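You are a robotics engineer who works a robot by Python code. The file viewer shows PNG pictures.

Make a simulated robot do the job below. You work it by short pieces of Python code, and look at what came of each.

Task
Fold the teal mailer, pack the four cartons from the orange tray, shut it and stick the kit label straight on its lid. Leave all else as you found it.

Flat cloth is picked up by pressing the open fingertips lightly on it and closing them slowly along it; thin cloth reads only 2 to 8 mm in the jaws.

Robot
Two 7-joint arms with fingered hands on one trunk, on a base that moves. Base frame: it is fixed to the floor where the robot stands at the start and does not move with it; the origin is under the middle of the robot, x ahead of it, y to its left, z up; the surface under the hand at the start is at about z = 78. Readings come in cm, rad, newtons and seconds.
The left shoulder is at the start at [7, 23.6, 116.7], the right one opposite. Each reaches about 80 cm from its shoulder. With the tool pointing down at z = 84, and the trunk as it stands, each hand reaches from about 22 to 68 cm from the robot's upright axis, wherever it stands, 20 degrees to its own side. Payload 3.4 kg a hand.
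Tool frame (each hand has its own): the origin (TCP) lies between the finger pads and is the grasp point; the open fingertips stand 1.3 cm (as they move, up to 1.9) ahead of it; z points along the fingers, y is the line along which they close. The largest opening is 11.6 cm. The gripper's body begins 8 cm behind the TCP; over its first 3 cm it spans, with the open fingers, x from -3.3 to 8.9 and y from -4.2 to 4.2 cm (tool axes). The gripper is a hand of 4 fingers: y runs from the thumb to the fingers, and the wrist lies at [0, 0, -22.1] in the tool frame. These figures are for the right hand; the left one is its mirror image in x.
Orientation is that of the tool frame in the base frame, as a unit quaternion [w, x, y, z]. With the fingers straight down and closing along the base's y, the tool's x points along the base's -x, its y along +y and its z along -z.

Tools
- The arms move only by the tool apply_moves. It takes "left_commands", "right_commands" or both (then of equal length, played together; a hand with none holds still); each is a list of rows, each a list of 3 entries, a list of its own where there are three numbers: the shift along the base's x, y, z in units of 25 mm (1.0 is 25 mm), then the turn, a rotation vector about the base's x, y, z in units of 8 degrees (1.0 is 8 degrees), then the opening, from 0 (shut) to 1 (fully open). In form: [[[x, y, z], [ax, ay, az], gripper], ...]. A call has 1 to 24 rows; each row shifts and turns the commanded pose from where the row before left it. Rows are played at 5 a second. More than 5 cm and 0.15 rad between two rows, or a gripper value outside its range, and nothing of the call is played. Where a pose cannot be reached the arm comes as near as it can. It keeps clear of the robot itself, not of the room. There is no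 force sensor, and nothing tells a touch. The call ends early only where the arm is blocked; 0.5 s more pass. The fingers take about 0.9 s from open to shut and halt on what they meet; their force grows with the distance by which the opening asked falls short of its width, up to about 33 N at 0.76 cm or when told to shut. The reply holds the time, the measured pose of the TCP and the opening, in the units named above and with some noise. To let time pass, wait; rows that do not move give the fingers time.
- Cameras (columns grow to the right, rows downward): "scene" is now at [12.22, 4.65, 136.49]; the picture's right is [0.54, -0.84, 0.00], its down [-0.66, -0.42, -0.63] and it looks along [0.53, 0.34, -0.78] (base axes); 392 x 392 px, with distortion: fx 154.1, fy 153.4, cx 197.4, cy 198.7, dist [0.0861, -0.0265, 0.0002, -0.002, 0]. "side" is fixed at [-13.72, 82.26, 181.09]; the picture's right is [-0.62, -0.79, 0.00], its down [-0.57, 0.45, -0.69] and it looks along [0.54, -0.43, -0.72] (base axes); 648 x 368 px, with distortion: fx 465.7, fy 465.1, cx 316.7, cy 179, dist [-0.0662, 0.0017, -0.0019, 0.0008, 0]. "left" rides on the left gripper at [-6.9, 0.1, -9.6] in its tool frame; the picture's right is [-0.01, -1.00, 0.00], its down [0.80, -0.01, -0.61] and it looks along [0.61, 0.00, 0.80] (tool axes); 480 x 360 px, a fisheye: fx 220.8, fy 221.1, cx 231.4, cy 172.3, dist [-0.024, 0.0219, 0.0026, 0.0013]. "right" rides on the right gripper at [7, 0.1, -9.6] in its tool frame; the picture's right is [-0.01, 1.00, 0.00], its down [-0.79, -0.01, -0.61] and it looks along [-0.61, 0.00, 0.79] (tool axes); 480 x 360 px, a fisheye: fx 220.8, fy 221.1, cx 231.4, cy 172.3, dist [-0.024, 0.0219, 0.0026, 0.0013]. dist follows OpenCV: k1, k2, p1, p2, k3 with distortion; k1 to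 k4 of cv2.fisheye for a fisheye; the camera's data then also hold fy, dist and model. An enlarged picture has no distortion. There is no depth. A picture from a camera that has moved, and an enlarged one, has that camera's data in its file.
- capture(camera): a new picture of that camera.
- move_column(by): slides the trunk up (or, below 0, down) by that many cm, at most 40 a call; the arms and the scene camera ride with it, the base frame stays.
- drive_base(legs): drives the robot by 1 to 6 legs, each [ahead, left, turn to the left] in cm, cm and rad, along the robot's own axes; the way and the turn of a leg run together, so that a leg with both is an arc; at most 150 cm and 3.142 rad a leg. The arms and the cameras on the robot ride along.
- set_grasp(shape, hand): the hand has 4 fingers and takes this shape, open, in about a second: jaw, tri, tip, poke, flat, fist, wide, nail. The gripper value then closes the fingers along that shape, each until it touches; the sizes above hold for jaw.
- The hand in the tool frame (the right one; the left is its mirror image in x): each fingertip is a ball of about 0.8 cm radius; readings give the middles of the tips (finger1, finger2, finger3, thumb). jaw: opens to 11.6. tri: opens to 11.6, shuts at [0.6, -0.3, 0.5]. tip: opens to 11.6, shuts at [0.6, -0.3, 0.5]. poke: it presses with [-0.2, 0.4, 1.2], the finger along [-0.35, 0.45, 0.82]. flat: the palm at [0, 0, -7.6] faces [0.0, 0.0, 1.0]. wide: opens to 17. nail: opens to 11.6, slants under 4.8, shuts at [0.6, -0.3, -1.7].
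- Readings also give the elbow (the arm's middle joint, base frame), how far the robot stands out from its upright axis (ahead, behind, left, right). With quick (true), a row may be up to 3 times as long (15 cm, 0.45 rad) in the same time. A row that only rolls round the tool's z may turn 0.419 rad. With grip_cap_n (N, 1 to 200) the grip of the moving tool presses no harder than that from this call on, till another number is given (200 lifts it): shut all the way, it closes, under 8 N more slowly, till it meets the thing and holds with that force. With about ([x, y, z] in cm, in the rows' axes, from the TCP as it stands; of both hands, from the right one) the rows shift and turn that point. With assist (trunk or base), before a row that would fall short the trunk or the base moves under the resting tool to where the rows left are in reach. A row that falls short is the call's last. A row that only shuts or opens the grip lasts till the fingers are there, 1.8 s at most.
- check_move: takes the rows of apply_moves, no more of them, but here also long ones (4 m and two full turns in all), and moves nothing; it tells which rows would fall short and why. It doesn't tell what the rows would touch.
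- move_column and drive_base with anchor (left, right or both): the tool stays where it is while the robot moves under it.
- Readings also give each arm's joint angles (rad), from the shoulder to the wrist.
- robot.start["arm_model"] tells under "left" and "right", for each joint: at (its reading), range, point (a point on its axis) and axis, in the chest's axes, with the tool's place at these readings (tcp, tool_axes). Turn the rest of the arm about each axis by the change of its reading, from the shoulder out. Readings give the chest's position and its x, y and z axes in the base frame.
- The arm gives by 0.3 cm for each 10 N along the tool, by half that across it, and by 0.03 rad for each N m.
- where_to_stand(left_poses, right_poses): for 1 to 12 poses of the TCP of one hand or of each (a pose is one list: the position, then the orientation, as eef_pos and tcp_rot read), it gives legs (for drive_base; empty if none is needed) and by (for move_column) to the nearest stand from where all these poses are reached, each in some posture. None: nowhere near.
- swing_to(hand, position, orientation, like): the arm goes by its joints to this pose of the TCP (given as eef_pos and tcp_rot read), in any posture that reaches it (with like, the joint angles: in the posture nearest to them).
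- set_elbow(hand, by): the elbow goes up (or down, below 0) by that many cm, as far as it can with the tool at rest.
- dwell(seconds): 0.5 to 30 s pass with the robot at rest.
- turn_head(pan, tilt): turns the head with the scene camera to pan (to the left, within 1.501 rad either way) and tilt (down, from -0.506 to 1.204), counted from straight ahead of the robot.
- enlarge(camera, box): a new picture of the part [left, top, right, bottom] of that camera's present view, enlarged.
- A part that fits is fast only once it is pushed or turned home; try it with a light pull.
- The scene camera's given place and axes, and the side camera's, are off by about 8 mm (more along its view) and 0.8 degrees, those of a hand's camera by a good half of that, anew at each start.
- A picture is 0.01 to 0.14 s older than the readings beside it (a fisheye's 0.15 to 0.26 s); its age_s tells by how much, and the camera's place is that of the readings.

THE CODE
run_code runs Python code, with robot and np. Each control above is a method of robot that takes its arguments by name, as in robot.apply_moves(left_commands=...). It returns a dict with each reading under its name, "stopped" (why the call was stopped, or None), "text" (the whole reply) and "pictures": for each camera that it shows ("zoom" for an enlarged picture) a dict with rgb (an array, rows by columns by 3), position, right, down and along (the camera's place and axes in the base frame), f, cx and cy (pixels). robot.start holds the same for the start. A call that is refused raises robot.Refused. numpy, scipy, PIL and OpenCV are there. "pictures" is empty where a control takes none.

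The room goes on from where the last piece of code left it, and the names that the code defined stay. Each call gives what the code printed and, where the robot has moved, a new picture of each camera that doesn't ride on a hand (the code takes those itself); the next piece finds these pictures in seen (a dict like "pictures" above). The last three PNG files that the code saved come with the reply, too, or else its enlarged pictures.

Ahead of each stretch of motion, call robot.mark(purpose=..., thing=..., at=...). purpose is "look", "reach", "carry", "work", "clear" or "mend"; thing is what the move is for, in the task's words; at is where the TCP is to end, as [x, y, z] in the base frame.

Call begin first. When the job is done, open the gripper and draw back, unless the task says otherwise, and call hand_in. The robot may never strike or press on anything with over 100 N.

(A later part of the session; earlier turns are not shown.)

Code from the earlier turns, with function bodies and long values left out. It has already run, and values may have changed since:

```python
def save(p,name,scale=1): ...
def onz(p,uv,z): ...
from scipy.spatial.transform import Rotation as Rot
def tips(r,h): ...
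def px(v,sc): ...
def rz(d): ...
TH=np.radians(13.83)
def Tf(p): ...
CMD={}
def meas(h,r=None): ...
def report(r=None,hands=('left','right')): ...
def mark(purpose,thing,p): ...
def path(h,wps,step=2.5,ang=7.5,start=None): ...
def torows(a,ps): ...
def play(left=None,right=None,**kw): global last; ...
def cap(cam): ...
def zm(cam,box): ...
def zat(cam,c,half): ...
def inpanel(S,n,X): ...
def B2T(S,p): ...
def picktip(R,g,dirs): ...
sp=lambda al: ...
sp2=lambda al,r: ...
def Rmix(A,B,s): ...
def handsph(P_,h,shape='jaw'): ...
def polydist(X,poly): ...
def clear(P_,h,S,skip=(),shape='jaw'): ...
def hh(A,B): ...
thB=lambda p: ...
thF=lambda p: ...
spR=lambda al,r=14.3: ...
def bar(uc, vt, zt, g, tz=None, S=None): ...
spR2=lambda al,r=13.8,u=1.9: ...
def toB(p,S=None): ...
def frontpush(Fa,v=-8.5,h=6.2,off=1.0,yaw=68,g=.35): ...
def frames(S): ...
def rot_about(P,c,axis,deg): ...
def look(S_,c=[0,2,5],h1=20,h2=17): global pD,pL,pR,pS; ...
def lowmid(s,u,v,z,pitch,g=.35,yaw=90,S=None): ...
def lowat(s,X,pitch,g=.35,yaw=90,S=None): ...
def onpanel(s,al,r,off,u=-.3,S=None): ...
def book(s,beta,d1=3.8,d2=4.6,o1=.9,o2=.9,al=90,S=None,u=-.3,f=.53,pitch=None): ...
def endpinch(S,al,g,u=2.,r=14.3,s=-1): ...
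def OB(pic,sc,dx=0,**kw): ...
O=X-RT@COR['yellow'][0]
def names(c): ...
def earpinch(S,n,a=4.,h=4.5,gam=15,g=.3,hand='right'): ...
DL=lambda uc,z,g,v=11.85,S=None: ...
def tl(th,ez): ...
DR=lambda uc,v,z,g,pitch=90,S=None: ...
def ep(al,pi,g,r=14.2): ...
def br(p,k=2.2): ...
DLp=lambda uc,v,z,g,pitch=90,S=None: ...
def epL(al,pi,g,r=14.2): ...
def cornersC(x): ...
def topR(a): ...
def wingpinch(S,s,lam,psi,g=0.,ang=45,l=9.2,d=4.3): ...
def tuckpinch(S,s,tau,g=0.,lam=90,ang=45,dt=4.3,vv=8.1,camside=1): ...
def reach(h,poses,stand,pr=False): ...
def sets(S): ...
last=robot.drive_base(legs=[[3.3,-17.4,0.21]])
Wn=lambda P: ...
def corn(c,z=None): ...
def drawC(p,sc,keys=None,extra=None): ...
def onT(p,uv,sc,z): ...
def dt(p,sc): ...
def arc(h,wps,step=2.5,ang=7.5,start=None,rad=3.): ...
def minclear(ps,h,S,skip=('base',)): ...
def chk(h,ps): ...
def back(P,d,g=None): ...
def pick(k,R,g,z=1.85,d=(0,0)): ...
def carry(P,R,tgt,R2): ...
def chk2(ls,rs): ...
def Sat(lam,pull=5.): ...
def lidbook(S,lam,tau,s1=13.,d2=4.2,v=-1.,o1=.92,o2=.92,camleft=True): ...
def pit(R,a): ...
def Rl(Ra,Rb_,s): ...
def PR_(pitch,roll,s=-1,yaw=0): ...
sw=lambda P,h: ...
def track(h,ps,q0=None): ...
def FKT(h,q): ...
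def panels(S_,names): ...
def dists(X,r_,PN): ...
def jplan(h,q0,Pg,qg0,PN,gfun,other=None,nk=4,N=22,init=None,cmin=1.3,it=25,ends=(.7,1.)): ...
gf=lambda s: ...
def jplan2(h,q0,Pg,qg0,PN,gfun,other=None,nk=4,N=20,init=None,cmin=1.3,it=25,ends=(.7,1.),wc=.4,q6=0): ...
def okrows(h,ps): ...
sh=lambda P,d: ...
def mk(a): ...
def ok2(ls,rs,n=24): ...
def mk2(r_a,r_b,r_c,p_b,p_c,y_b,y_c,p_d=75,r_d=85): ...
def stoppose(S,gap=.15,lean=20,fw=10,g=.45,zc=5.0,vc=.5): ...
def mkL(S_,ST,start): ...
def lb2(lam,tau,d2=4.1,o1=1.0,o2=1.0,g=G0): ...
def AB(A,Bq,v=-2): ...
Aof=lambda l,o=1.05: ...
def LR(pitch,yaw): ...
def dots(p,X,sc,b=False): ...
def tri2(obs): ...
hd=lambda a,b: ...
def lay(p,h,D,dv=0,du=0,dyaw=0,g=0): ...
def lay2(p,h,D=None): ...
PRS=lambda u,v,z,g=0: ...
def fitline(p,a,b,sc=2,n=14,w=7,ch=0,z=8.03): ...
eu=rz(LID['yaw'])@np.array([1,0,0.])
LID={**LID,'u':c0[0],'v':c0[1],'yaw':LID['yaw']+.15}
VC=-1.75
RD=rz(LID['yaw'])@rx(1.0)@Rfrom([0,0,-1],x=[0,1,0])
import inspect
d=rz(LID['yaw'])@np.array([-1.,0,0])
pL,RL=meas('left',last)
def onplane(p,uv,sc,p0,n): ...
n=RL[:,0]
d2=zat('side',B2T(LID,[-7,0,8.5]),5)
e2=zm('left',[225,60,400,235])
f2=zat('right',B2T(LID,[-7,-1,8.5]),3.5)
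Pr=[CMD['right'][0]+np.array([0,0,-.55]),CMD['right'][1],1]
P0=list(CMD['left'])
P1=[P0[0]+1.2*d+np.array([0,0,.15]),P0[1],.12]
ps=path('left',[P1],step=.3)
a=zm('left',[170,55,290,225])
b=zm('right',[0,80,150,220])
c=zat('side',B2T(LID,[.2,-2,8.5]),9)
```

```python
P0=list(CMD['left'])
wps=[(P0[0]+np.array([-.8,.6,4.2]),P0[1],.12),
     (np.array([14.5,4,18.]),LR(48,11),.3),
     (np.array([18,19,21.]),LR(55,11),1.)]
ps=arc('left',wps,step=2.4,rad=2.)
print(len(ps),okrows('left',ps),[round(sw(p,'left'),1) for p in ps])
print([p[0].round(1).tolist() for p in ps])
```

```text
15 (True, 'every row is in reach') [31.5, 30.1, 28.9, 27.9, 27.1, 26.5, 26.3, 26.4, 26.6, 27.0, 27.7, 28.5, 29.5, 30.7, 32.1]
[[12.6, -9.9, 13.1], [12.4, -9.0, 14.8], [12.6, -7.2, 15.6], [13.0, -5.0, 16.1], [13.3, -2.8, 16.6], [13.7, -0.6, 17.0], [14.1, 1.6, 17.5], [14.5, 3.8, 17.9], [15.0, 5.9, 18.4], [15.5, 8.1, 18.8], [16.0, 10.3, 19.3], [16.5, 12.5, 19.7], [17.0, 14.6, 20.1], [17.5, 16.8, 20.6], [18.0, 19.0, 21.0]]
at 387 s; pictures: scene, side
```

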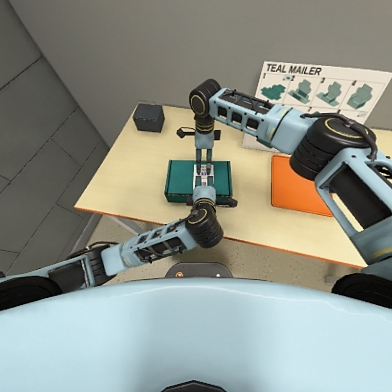

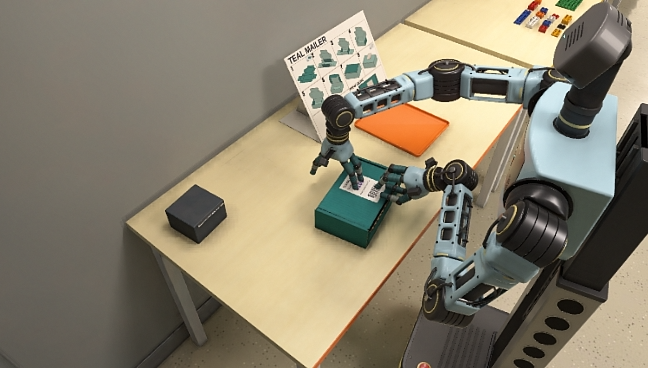

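```python
mark('clear','kit label',ps[-1][0])
play(left=ps,grip_cap_n=200); report()
a=zat('scene',B2T(LID,[0,0,8]),15); c=zat('side',B2T(LID,[0,-1,8]),10); b=zat('scene',B2T(LID,[-1,-1.75,8]),8)
save(a,'a.png',2.5); save(b,'b.png',2.5); save(c,'c.png',1.5)
```

```text
left p [18.06 18.92 20.95] err [ 0.06 -0.08 -0.05] rot err [-0.1  0.   0.1] w 11.59 q [0.429, 0.499, -0.152, 2.176, 0.485, -1.855, 0.396]
   tips [[24.04, 18.17, 24.36], [23.26, 21.91, 24.27], [12.63, 19.75, 16.76], [13.42, 16.03, 16.68]]
right p [26.94 -7.58  8.89] err [-0.09  0.15  0.44] rot err [-1.3  0.8 -0.3] w 11.6 q [1.367, 0.127, -1.496, 1.021, 1.384, -1.517, 0.918]
   tips [[33.15, -4.52, 8.26], [33.79, -8.2, 8.21], [20.8, -10.66, 8.45], [20.06, -6.96, 8.52]]
t 390.7 chest [-27.  -16.7  39.1]
at 391 s; pictures: scene, side, a.png, b.png, c.png
```

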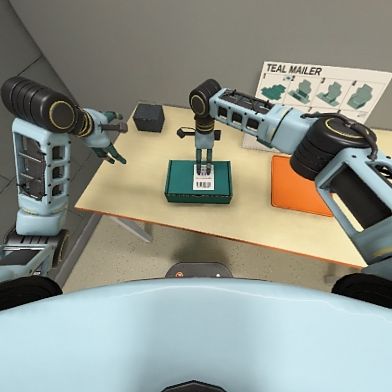

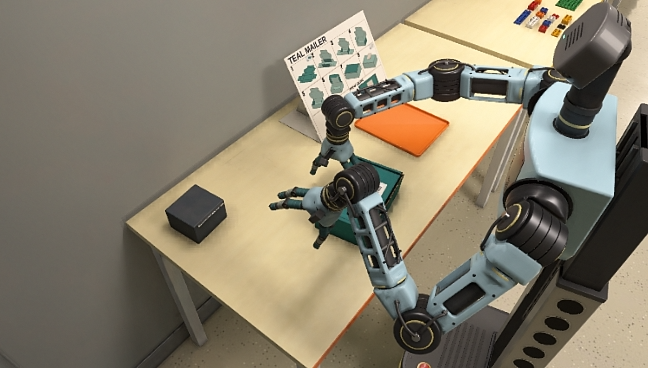

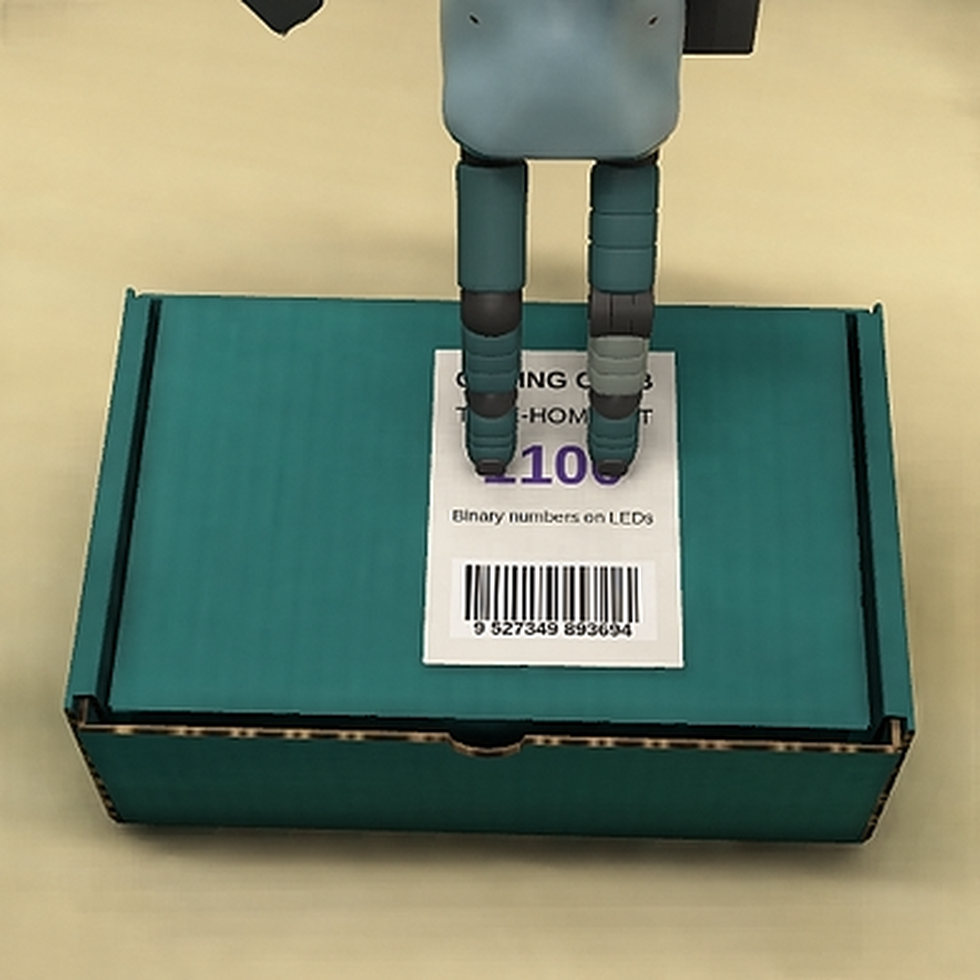

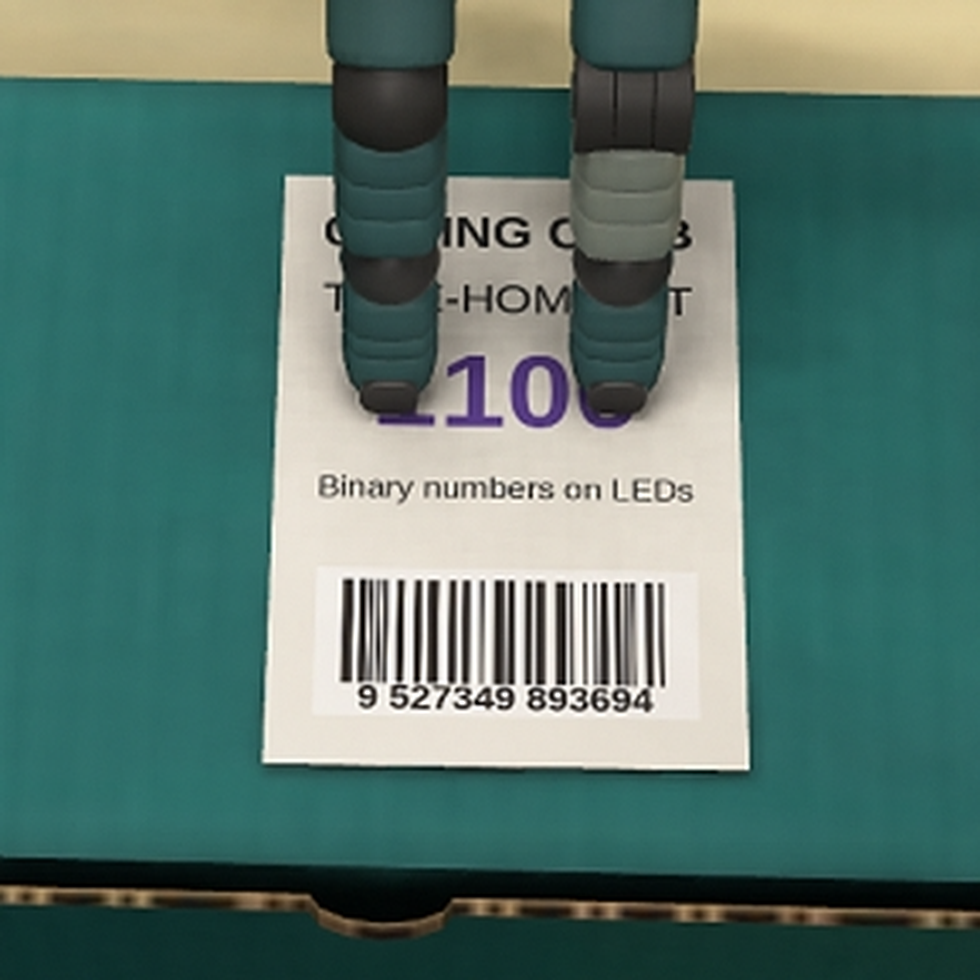

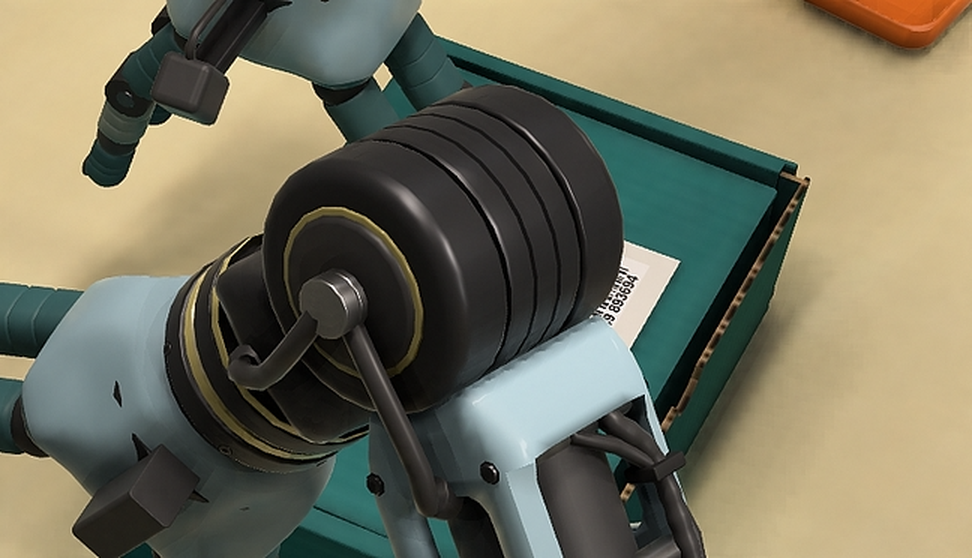

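```python
for nm,uv in (('FL',(286,176)),('FR',(733,181)),('NL',(262,763)),('NR',(750,770))):
    print(nm,toB(onT(b,uv,2.5,8.03),LID).round(2))
for nm,uv in (('lid BL',(162,298)),('lid BR',(846,313)),('lid FL',(110,708)),('lid FR',(868,727)),('wall FL',(85,729)),('wall FR',(895,749))):
    print(nm,toB(onT(a,uv,2.5,8.03),LID).round(2))
print('tips',[toB(t,LID).round(2).tolist() for t in Tf(tips(last,'right'))])
r=cap('right'); save(r,'a.png',2)
l=cap('left'); save(l,'b.png',2)
s=zat('side',B2T(LID,[-6,-10,8]),4); save(s,'c.png',1.5)
```

```text
FL [5.58 1.99 8.03]
FR [ 5.54 -5.59  8.03]
NL [-5.96  2.05  8.03]
NR [-5.99 -5.53  8.03]
lid BL [ 7.63 10.94  8.03]
lid BR [  7.2  -11.12   8.03]
lid FL [-7.54 11.03  8.03]
lid FR [ -7.89 -10.72   8.03]
wall FL [-8.23 11.68  8.03]
wall FR [ -8.59 -11.43   8.03]
tips [[14.92, 0.09, 8.26], [14.85, -3.65, 8.21], [1.63, -3.6, 8.45], [1.6, 0.18, 8.52]]
at 391 s; pictures: a.png, b.png, c.png
```

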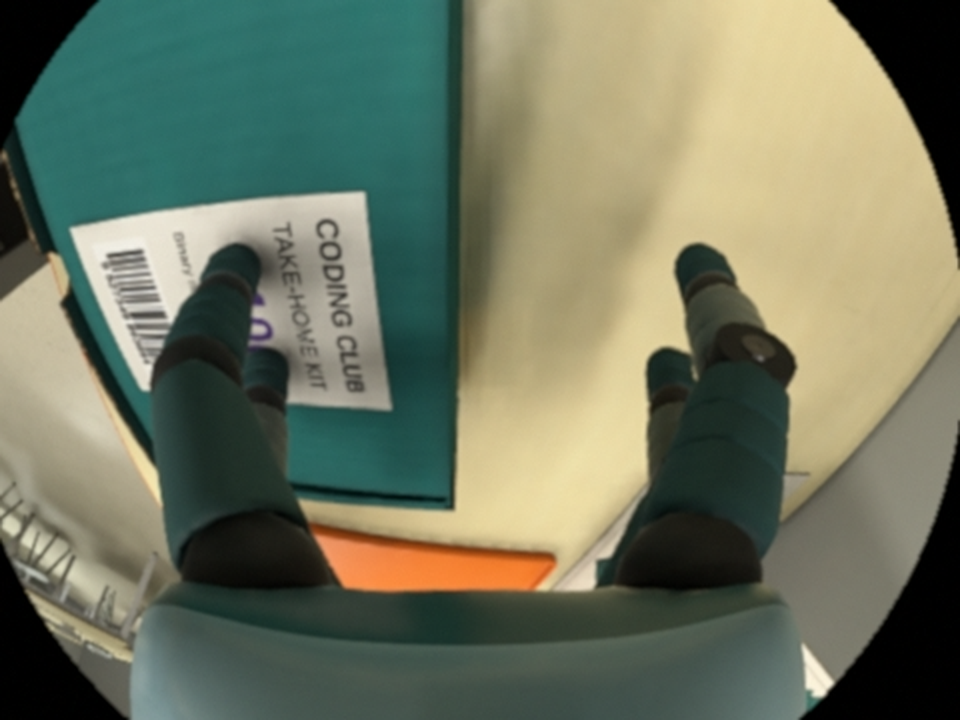

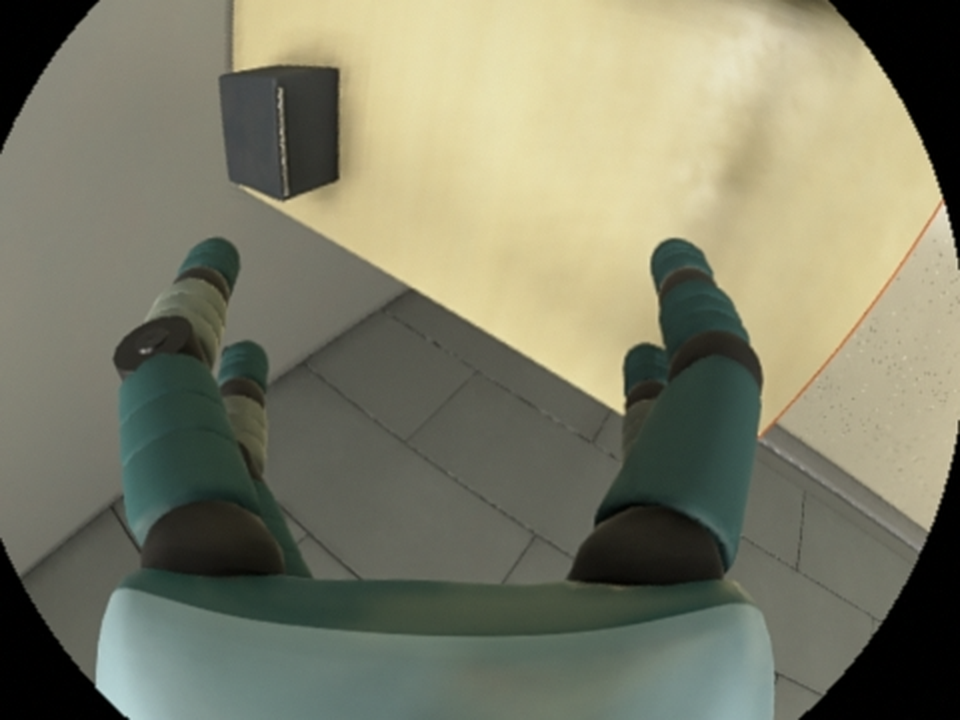

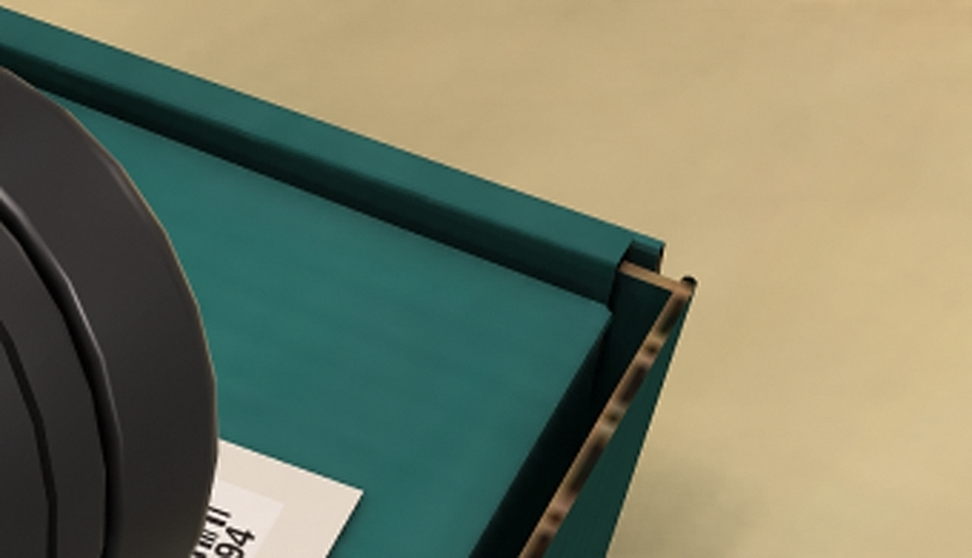

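```python
ev=rz(LID['yaw'])@np.array([0,1.,0])
RT=Rot.from_rotvec(-np.radians(2.6)*ev).as_matrix()@RD   # near pair a little lower
print('near tip dz',(RT@np.array([0,-4.75,0]))[2].round(2),(RD@np.array([0,-4.75,0]))[2].round(2))
PT=lambda u,v,z,g:[B2T(LID,[u,v,z]),RT,g]
gi=(2*1.9-1.6)/11.6; go=(2*4.8-1.6)/11.6
P0=list(CMD['right'])
ps=[[P0[0]+np.array([0,0,1.4]),P0[1],1],PT(7.6,VC-.1,11.2,.95),PT(5.6,VC-.1,11.7,.75),PT(3.3,VC-.1,11.8,.55),PT(1.2,VC-.1,11.7,.35),PT(-.1,VC-.1,11.3,gi),PT(-.4,VC-.1,10.6,gi),PT(-.4,VC-.1,9.9,gi),PT(-.4,VC-.1,9.35,gi),PT(-.4,VC-.1,8.85,gi),PT(-.4,VC-.1,8.85,gi)]
print(okrows('right',ps))
mark('work','kit label',ps[-1][0])
play(right=ps); report(hands=('right',)); print([toB(t,LID).round(2).tolist() for t in Tf(tips(last,'right'))])
a=zat('scene',B2T(LID,[0,0,8]),15); save(a,'a.png',2); r=cap('right'); save(r,'b.png',2)
```

```text
near tip dz -0.22 0.0
(True, 'every row is in reach')
STOP in chunk 0 t: 391.8
left_eef_pos: [41.53, 44.71, 98.84]
left_tcp_rot: [0.161, 0.514, 0.804, 0.252]
left_gripper_width: 11.59
left_shape: jaw
left_fingertips: [[-1.89, 6.65, 0.49], [1.93, 6.56, 0.54], [1.86, -6.63, 0.47], [-1.94, -6.63, 0.58]]
left_joint angles: [0.433, 0.497, -0.155, 2.173, 0.483, -1.855, 0.396]
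left_elbow: [7.83, 40.68, 96.04]
right_eef_pos: [56.26, 20.87, 86.46]
right_tcp_rot: [-0.034, 0.543, 0.838, -0.054]
right_gripper_width: 7.86
right_shape: jaw
right_fingertips: [[1.92, 3.43, 0.73], [-1.91, 3.55, 0.68], [-1.94, -4.89, 0.6], [1.92, -4.89, 0.57]]
right_joint angles: [1.372, 0.052, -
STOPPED stopped in row 4 (right hand): the arm was blocked; the commanded pose is now the measured one
right p [-6.35 27.56 -7.43] err [-24.82  36.89 -16.28] rot err [-125.  -120.3  -17.4] w 7.86 q [1.372, 0.052, -1.494, 0.846, 1.47, -1.574, 0.822]
   tips [[-3.75, 30.29, -6.09], [-7.45, 31.28, -6.15], [-9.35, 23.21, -7.71], [-5.59, 22.33, -7.71]]
t 391.8 chest [-17.4 -24.2 -40.5]
[[-14.69, 41.27, -6.09], [-18.14, 42.95, -6.15], [-21.54, 35.38, -7.71], [-18.02, 33.81, -7.71]]
at 392 s; pictures: scene, side, a.png, b.png
```

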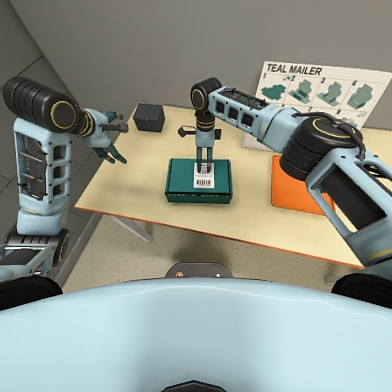

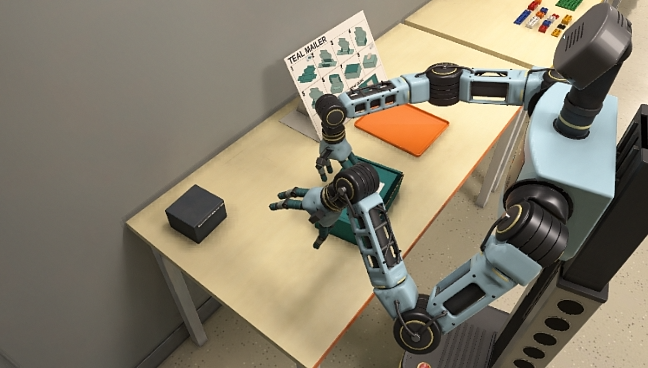

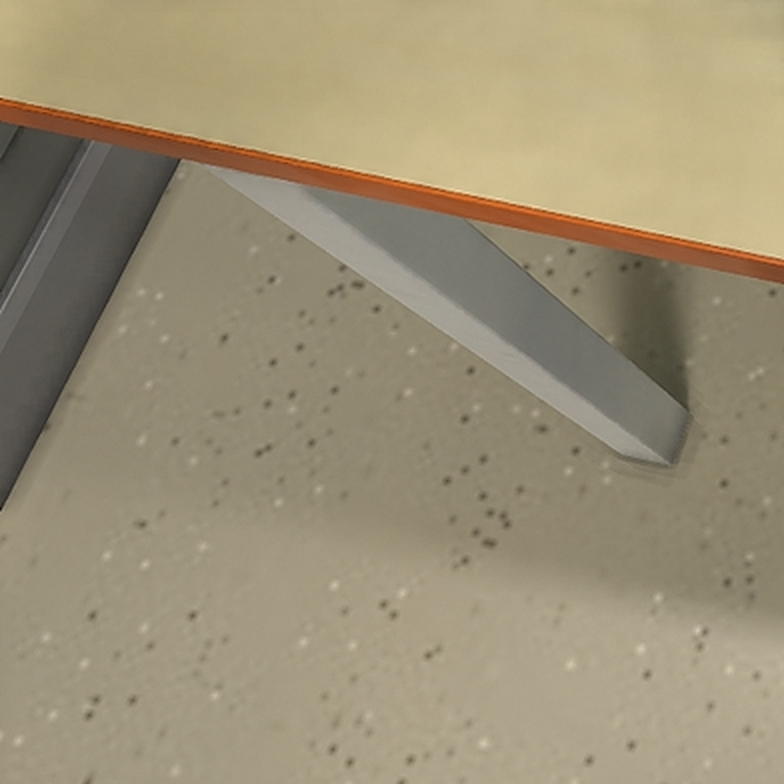

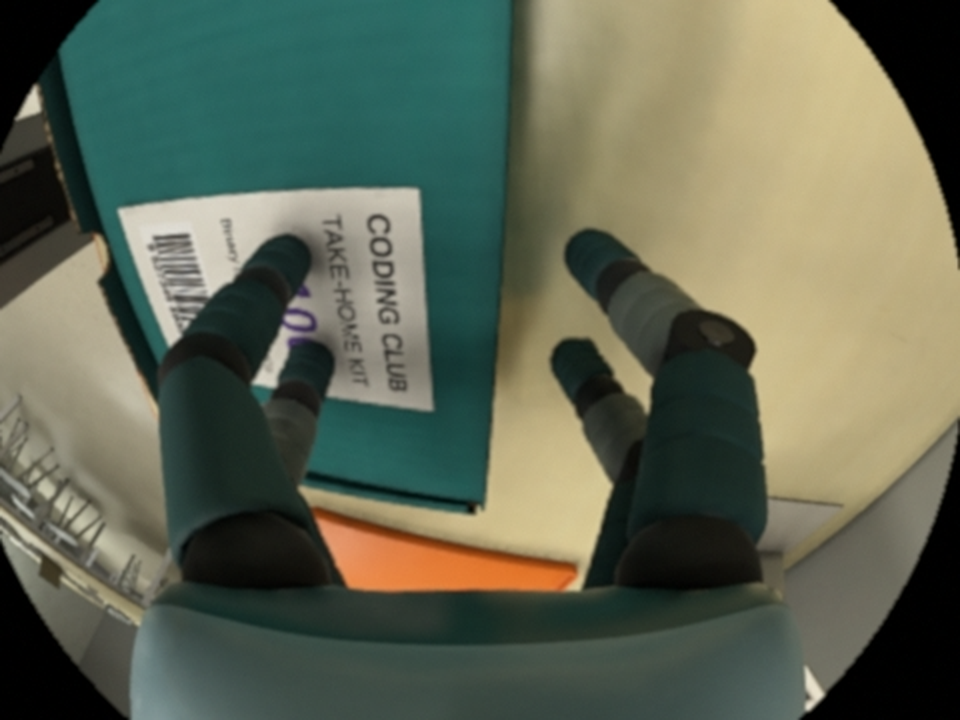

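```python
RPRESS=RT.copy()
print('O',O)
best=[]
for ang in np.arange(5,25,.005):
    RT=rz(ang)
    e_=0
    for uv,tg in (((286,176),(5.58,1.99)),((733,181),(5.54,-5.59)),((262,763),(-5.96,2.05)),((750,770),(-5.99,-5.53))):
        e_+=np.sum((toB(onT(b,uv,2.5,8.03),LID)[:2]-tg)**2)
    best.append((e_,ang))
e_,ang=min(best); print(e_,ang,np.degrees(TH))
RT=rz(ang); print(meas('left')[0], Tf(last['chest position']))
```

```text
O [28.33 22.06 77.9 ]
9.398454736958031e-05 13.824999999999811 13.83
[18.22997737 18.83959727 20.94      ] [-26.91322409 -16.75426122  39.01      ]
at 392 s; pictures: none, as the robot has not moved
```

```python
RT=rz(np.degrees(TH))
p_,R__=meas('right'); print(p_.round(2), toB(p_,LID).round(2), np.degrees(Rot.from_matrix(R__@RD.T).as_rotvec()).round(1))
print([toB(t,LID).round(2).tolist() for t in Tf(tips(last,'right'))])
a=zat('scene',B2T(LID,[0,0,8]),15); save(a,'a.png',2.5)
s=zat('side',B2T(LID,[0,-6,8]),9); save(s,'c.png',1.5)
r=cap('right'); save(br(r),'b.png',2)
```

```text
[26.84 -7.83  8.56] [ 8.09 -1.97  8.56] [-2.4  7.  -0.6]
[[11.42, -0.09, 7.4], [11.51, -3.92, 7.44], [3.14, -3.85, 8.59], [3.19, 0.01, 8.61]]
at 392 s; pictures: a.png, c.png, b.png
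```

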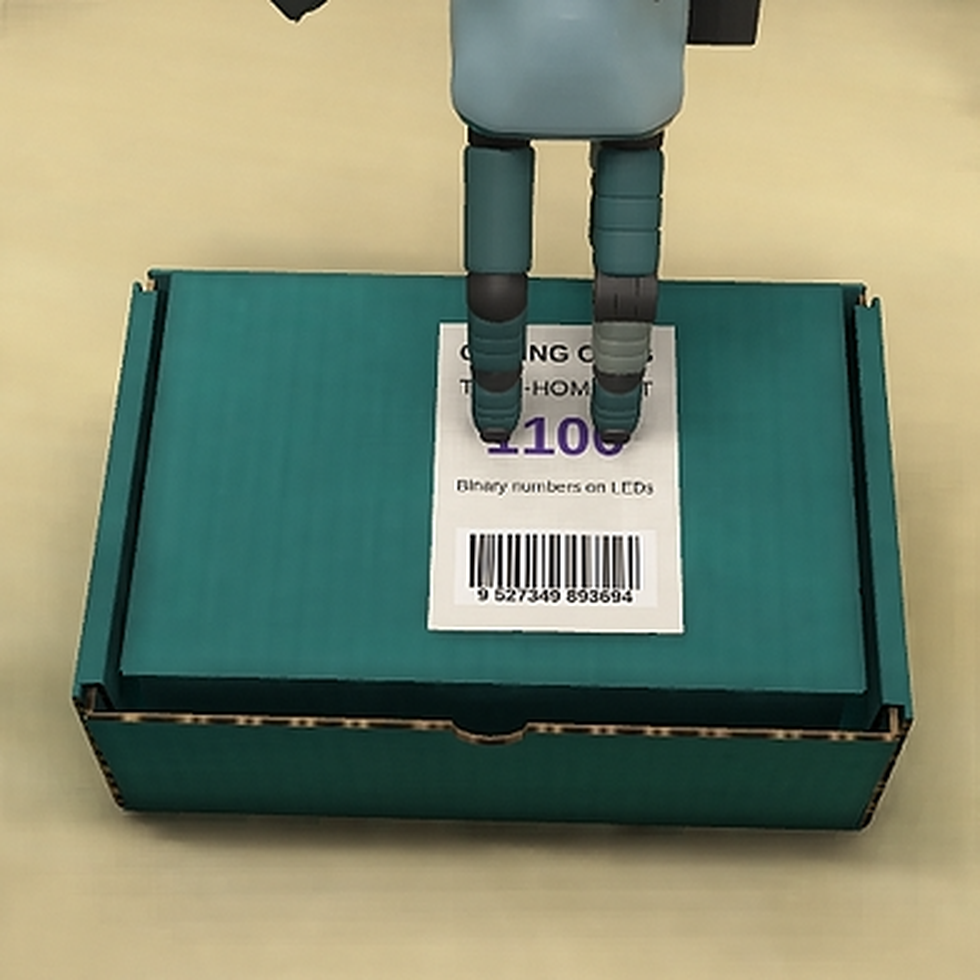

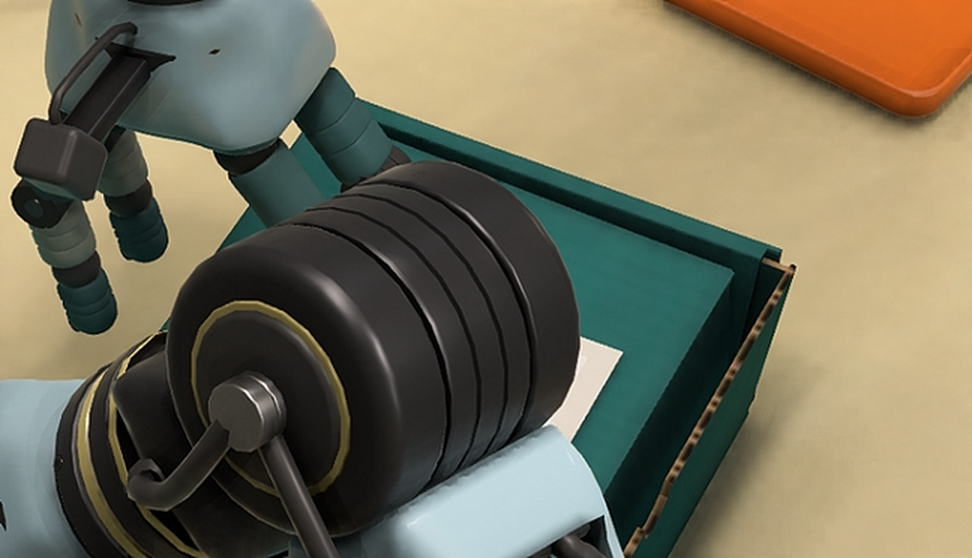

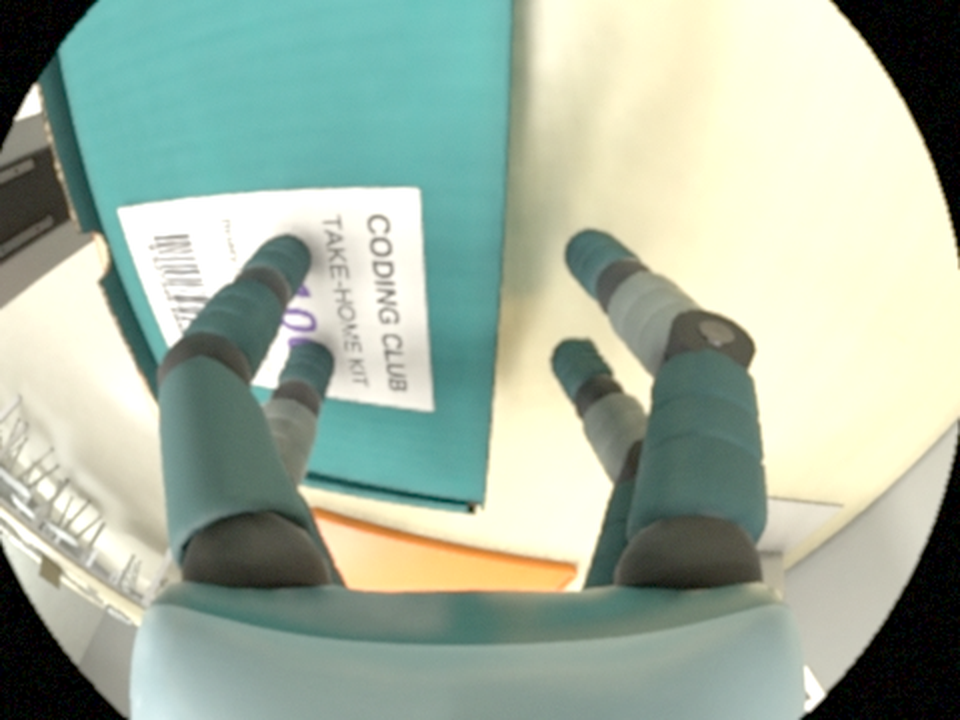

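```python
p_,R__=meas('right'); CMD['right']=[p_,R__,.68]
ps=[[p_+d*s_+np.array([0,0,-.1]),R__,.7] for s_ in (.25,.5,.75,1.0)]
print(np.round([r_[0] for r_ in torows(CMD['right'],ps)],3), okrows('right',ps))
mark('mend','teal mailer lid',ps[-1][0])
play(right=ps); report(hands=('right',)); print([toB(t,LID).round(2).tolist() for t in Tf(tips(last,'right'))])
a=zat('scene',B2T(LID,[0,0,8]),15); save(a,'a.png',2.5)
s=zat('side',B2T(LID,[0,-6,8]),9); save(s,'c.png',1.5)
```

```text
[[-0.091 -0.042 -0.04 ]
 [-0.091 -0.042  0.   ]
 [-0.091 -0.042  0.   ]
 [-0.091 -0.042  0.   ]] (True, 'every row is in reach')
right p [25.99 -7.85  8.63] err [0.13 0.17 0.17] rot err [ 0.2 -1.9  0.3] w 8.39 q [1.367, 0.106, -1.501, 0.969, 1.445, -1.557, 0.887]
   tips [[30.27, -5.15, 7.67], [31.04, -8.8, 7.66], [21.21, -10.7, 8.64], [20.67, -6.97, 8.56]]
t 393.2 chest [-26.9 -16.6  39. ]
[[11.98, 0.02, 7.67], [12.03, -3.71, 7.66], [2.02, -3.71, 8.64], [2.2, 0.05, 8.56]]
at 393 s; pictures: scene, side, a.png, c.png
```

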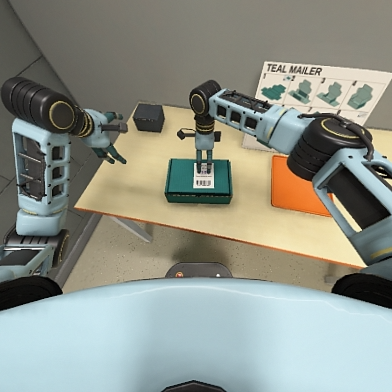

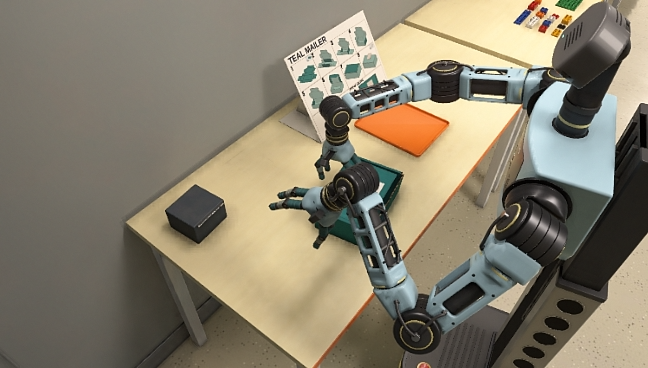

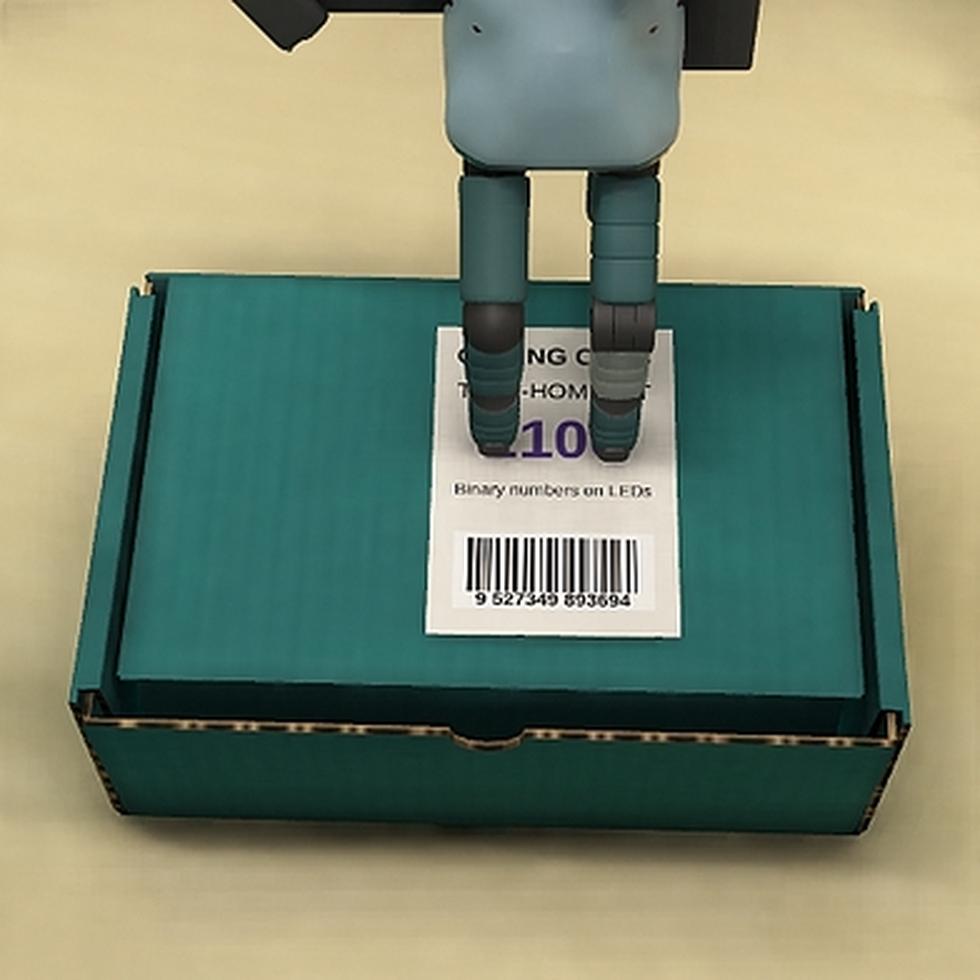

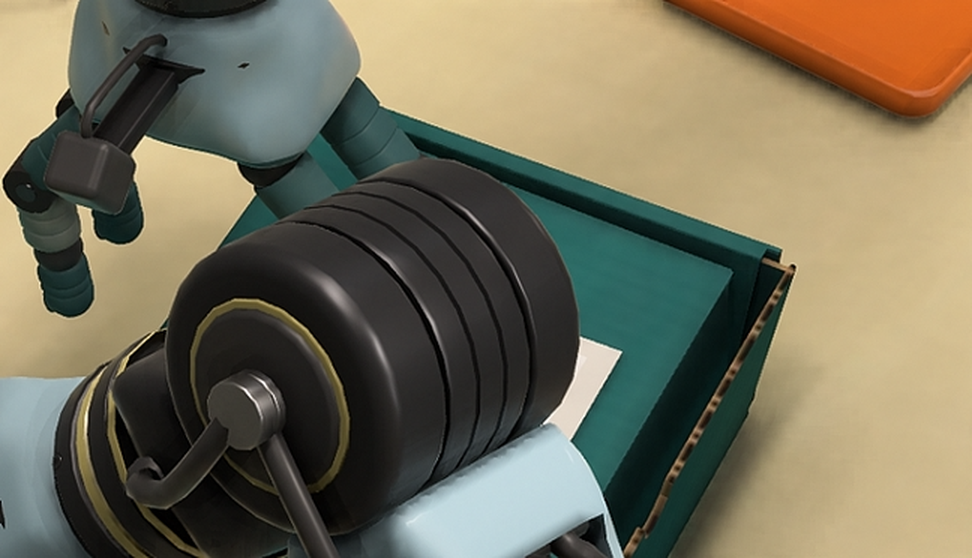

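```python
P0=list(CMD['right'])
ps=[[P0[0]+np.array([0,0,z_]),P0[1],.7] for z_ in (.8,1.6)]
print(np.round([r_[0] for r_ in torows(CMD['right'],ps)],3), okrows('right',ps))
mark('mend','teal mailer lid',ps[-1][0])
play(right=ps); report(hands=('right',)); print([toB(t,LID).round(2).tolist() for t in Tf(tips(last,'right'))])
a=zat('scene',B2T(LID,[0,0,8]),15); save(a,'a.png',2.5)
s=zat('side',B2T(LID,[0,-6,8]),9); save(s,'c.png',1.5)
r=cap('right'); save(r,'b.png',2)
```

```text
[[0.   0.   0.32]
 [0.   0.   0.32]] (True, 'every row is in reach')
right p [26.03 -7.9   9.77] err [ 0.17  0.12 -0.29] rot err [ 0.1 -2.8  0.3] w 7.79 q [1.382, 0.124, -1.492, 1.014, 1.44, -1.573, 0.913]
   tips [[30.25, -5.19, 8.89], [30.97, -8.9, 9.01], [21.8, -10.73, 9.65], [20.9, -6.89, 9.63]]
t 394.2 chest [-26.9 -16.6  39. ]
[[11.95, -0.02, 8.89], [11.95, -3.8, 9.01], [2.6, -3.85, 9.65], [2.44, 0.09, 9.63]]
at 394 s; pictures: scene, side, a.png, c.png, b.png
```

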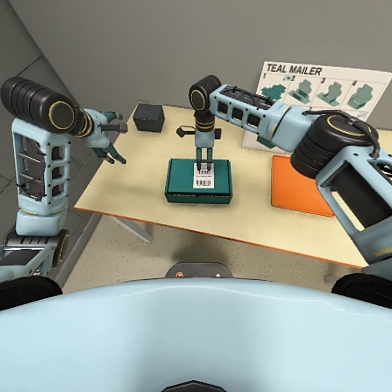

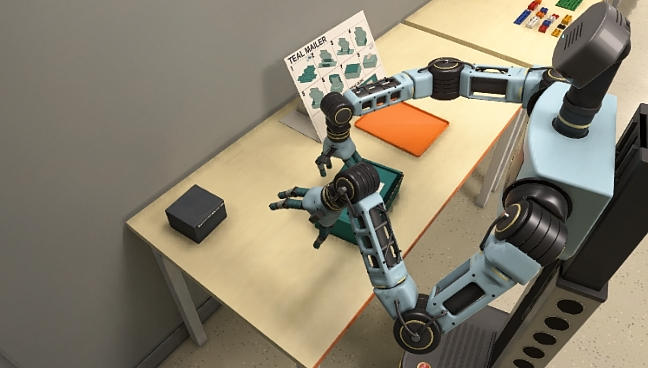

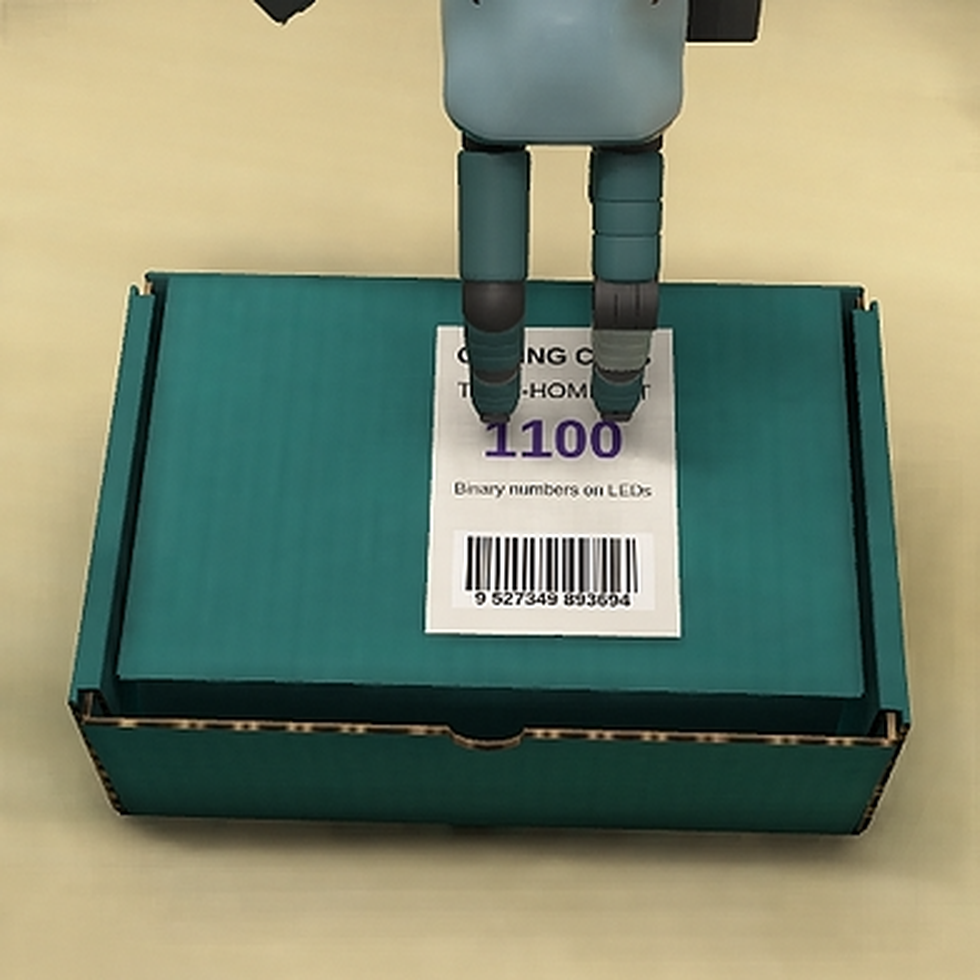

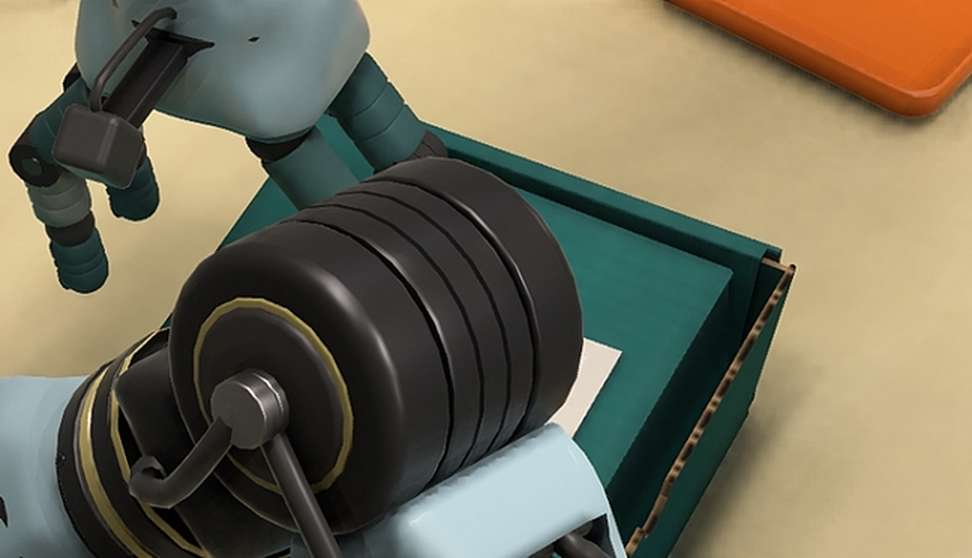

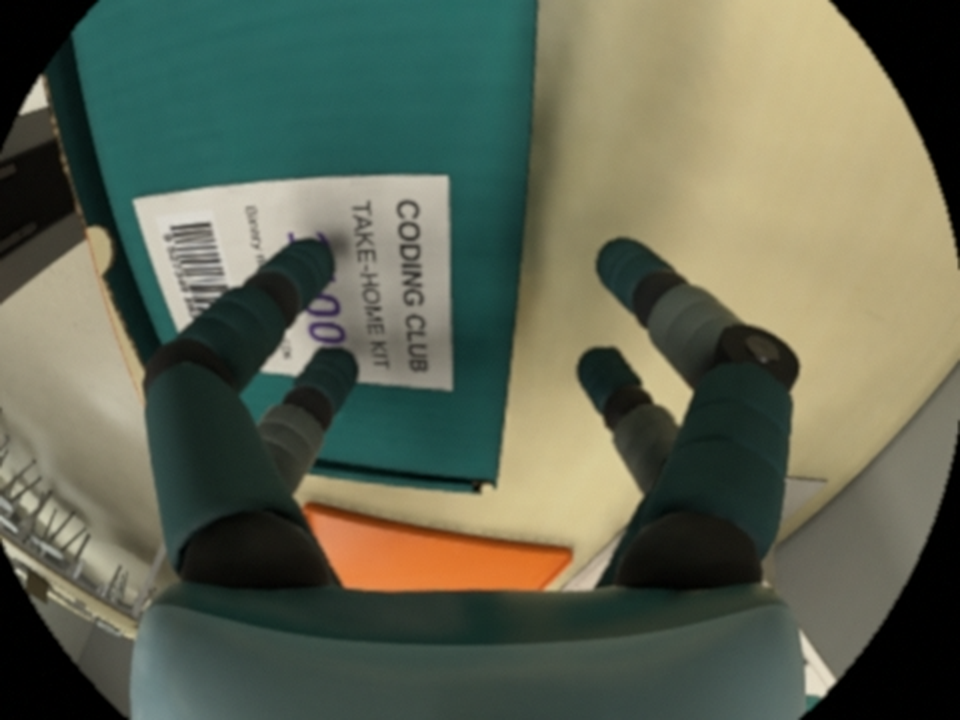

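```python
for nm,uv,z_ in (('back L',(147,273),7.9),('back R',(863,288),7.9),('side BL',(133,288),8.0),('side BR',(874,303),8.0),('wall FL',(85,721),7.75),('wall FR',(893,741),7.75),('bot FL',(122,814),0),('bot FR',(862,833),0),('lid FL',(118,679),7.5),('lid FR',(861,696),7.5)):
    print(nm,toB(onT(a,uv,2.5,z_),LID).round(2))
# stereo heights
print('label NR',toB(tri2([(a,px((680,637),2.5)),(s,px((622,351),1.5))]),LID) if True else '')
print('lid FR',toB(tri2([(a,px((861,696),2.5)),(s,px((733,268),1.5))]),LID))
print('wall FR',toB(tri2([(a,px((895,742),2.5)),(s,px((792,268),1.5))]),LID))
for nm,ua,ur in (('label FL',(437,326),(448,176)),('label NL',(426,632),(133,199)),('label FR',(673,329),(452,390))):
    print(nm,toB(tri2([(a,px(ua,2.5)),(r,px(ur,2))]),LID))
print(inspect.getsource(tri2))
```

```text
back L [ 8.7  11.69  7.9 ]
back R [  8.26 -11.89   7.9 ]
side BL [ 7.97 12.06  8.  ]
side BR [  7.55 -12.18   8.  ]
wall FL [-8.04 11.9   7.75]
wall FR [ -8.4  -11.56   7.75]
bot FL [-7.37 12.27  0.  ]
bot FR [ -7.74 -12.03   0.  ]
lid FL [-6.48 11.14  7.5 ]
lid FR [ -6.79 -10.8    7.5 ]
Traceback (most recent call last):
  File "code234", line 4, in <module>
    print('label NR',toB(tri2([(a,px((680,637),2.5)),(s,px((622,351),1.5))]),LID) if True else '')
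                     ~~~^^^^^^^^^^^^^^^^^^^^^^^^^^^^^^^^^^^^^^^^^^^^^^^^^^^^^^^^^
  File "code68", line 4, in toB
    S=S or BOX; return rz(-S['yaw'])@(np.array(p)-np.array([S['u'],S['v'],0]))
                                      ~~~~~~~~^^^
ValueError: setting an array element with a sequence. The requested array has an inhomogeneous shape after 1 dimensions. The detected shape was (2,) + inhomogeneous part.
at 394 s; pictures: none, as the robot has not moved
```

```python
def t3(*q):
    o=tri2(list(q)); return toB(o[0],LID).round(2),o[1]
print('label NR',t3((a,px((680,637),2.5)),(s,px((622,351),1.5))))
print('lid FR',t3((a,px((861,696),2.5)),(s,px((733,268),1.5))))
print('wall FR',t3((a,px((895,742),2.5)),(s,px((792,268),1.5))))
for nm,ua,ur in (('label FL',(437,326),(448,176)),('label NL',(426,632),(133,199)),('label FR',(673,329),(452,390))):
    print(nm,t3((a,px(ua,2.5)),(r,px(ur,2))))
```

```text
label NR (array([-4.87, -5.55,  7.63]), [0.04, 0.04])
lid FR (array([ -6.7 , -10.84,   7.47]), [0.07, 0.07])
wall FR (array([ -8.37, -11.64,   7.61]), [0.0, 0.0])
label FL (array([6.5 , 1.96, 8.01]), [0.06, 0.06])
label NL (array([-4.88,  2.01,  7.72]), [0.03, 0.03])
label FR (array([ 6.45, -5.65,  8.03]), [0.05, 0.05])
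at 394 s; pictures: none, as the robot has not moved
```

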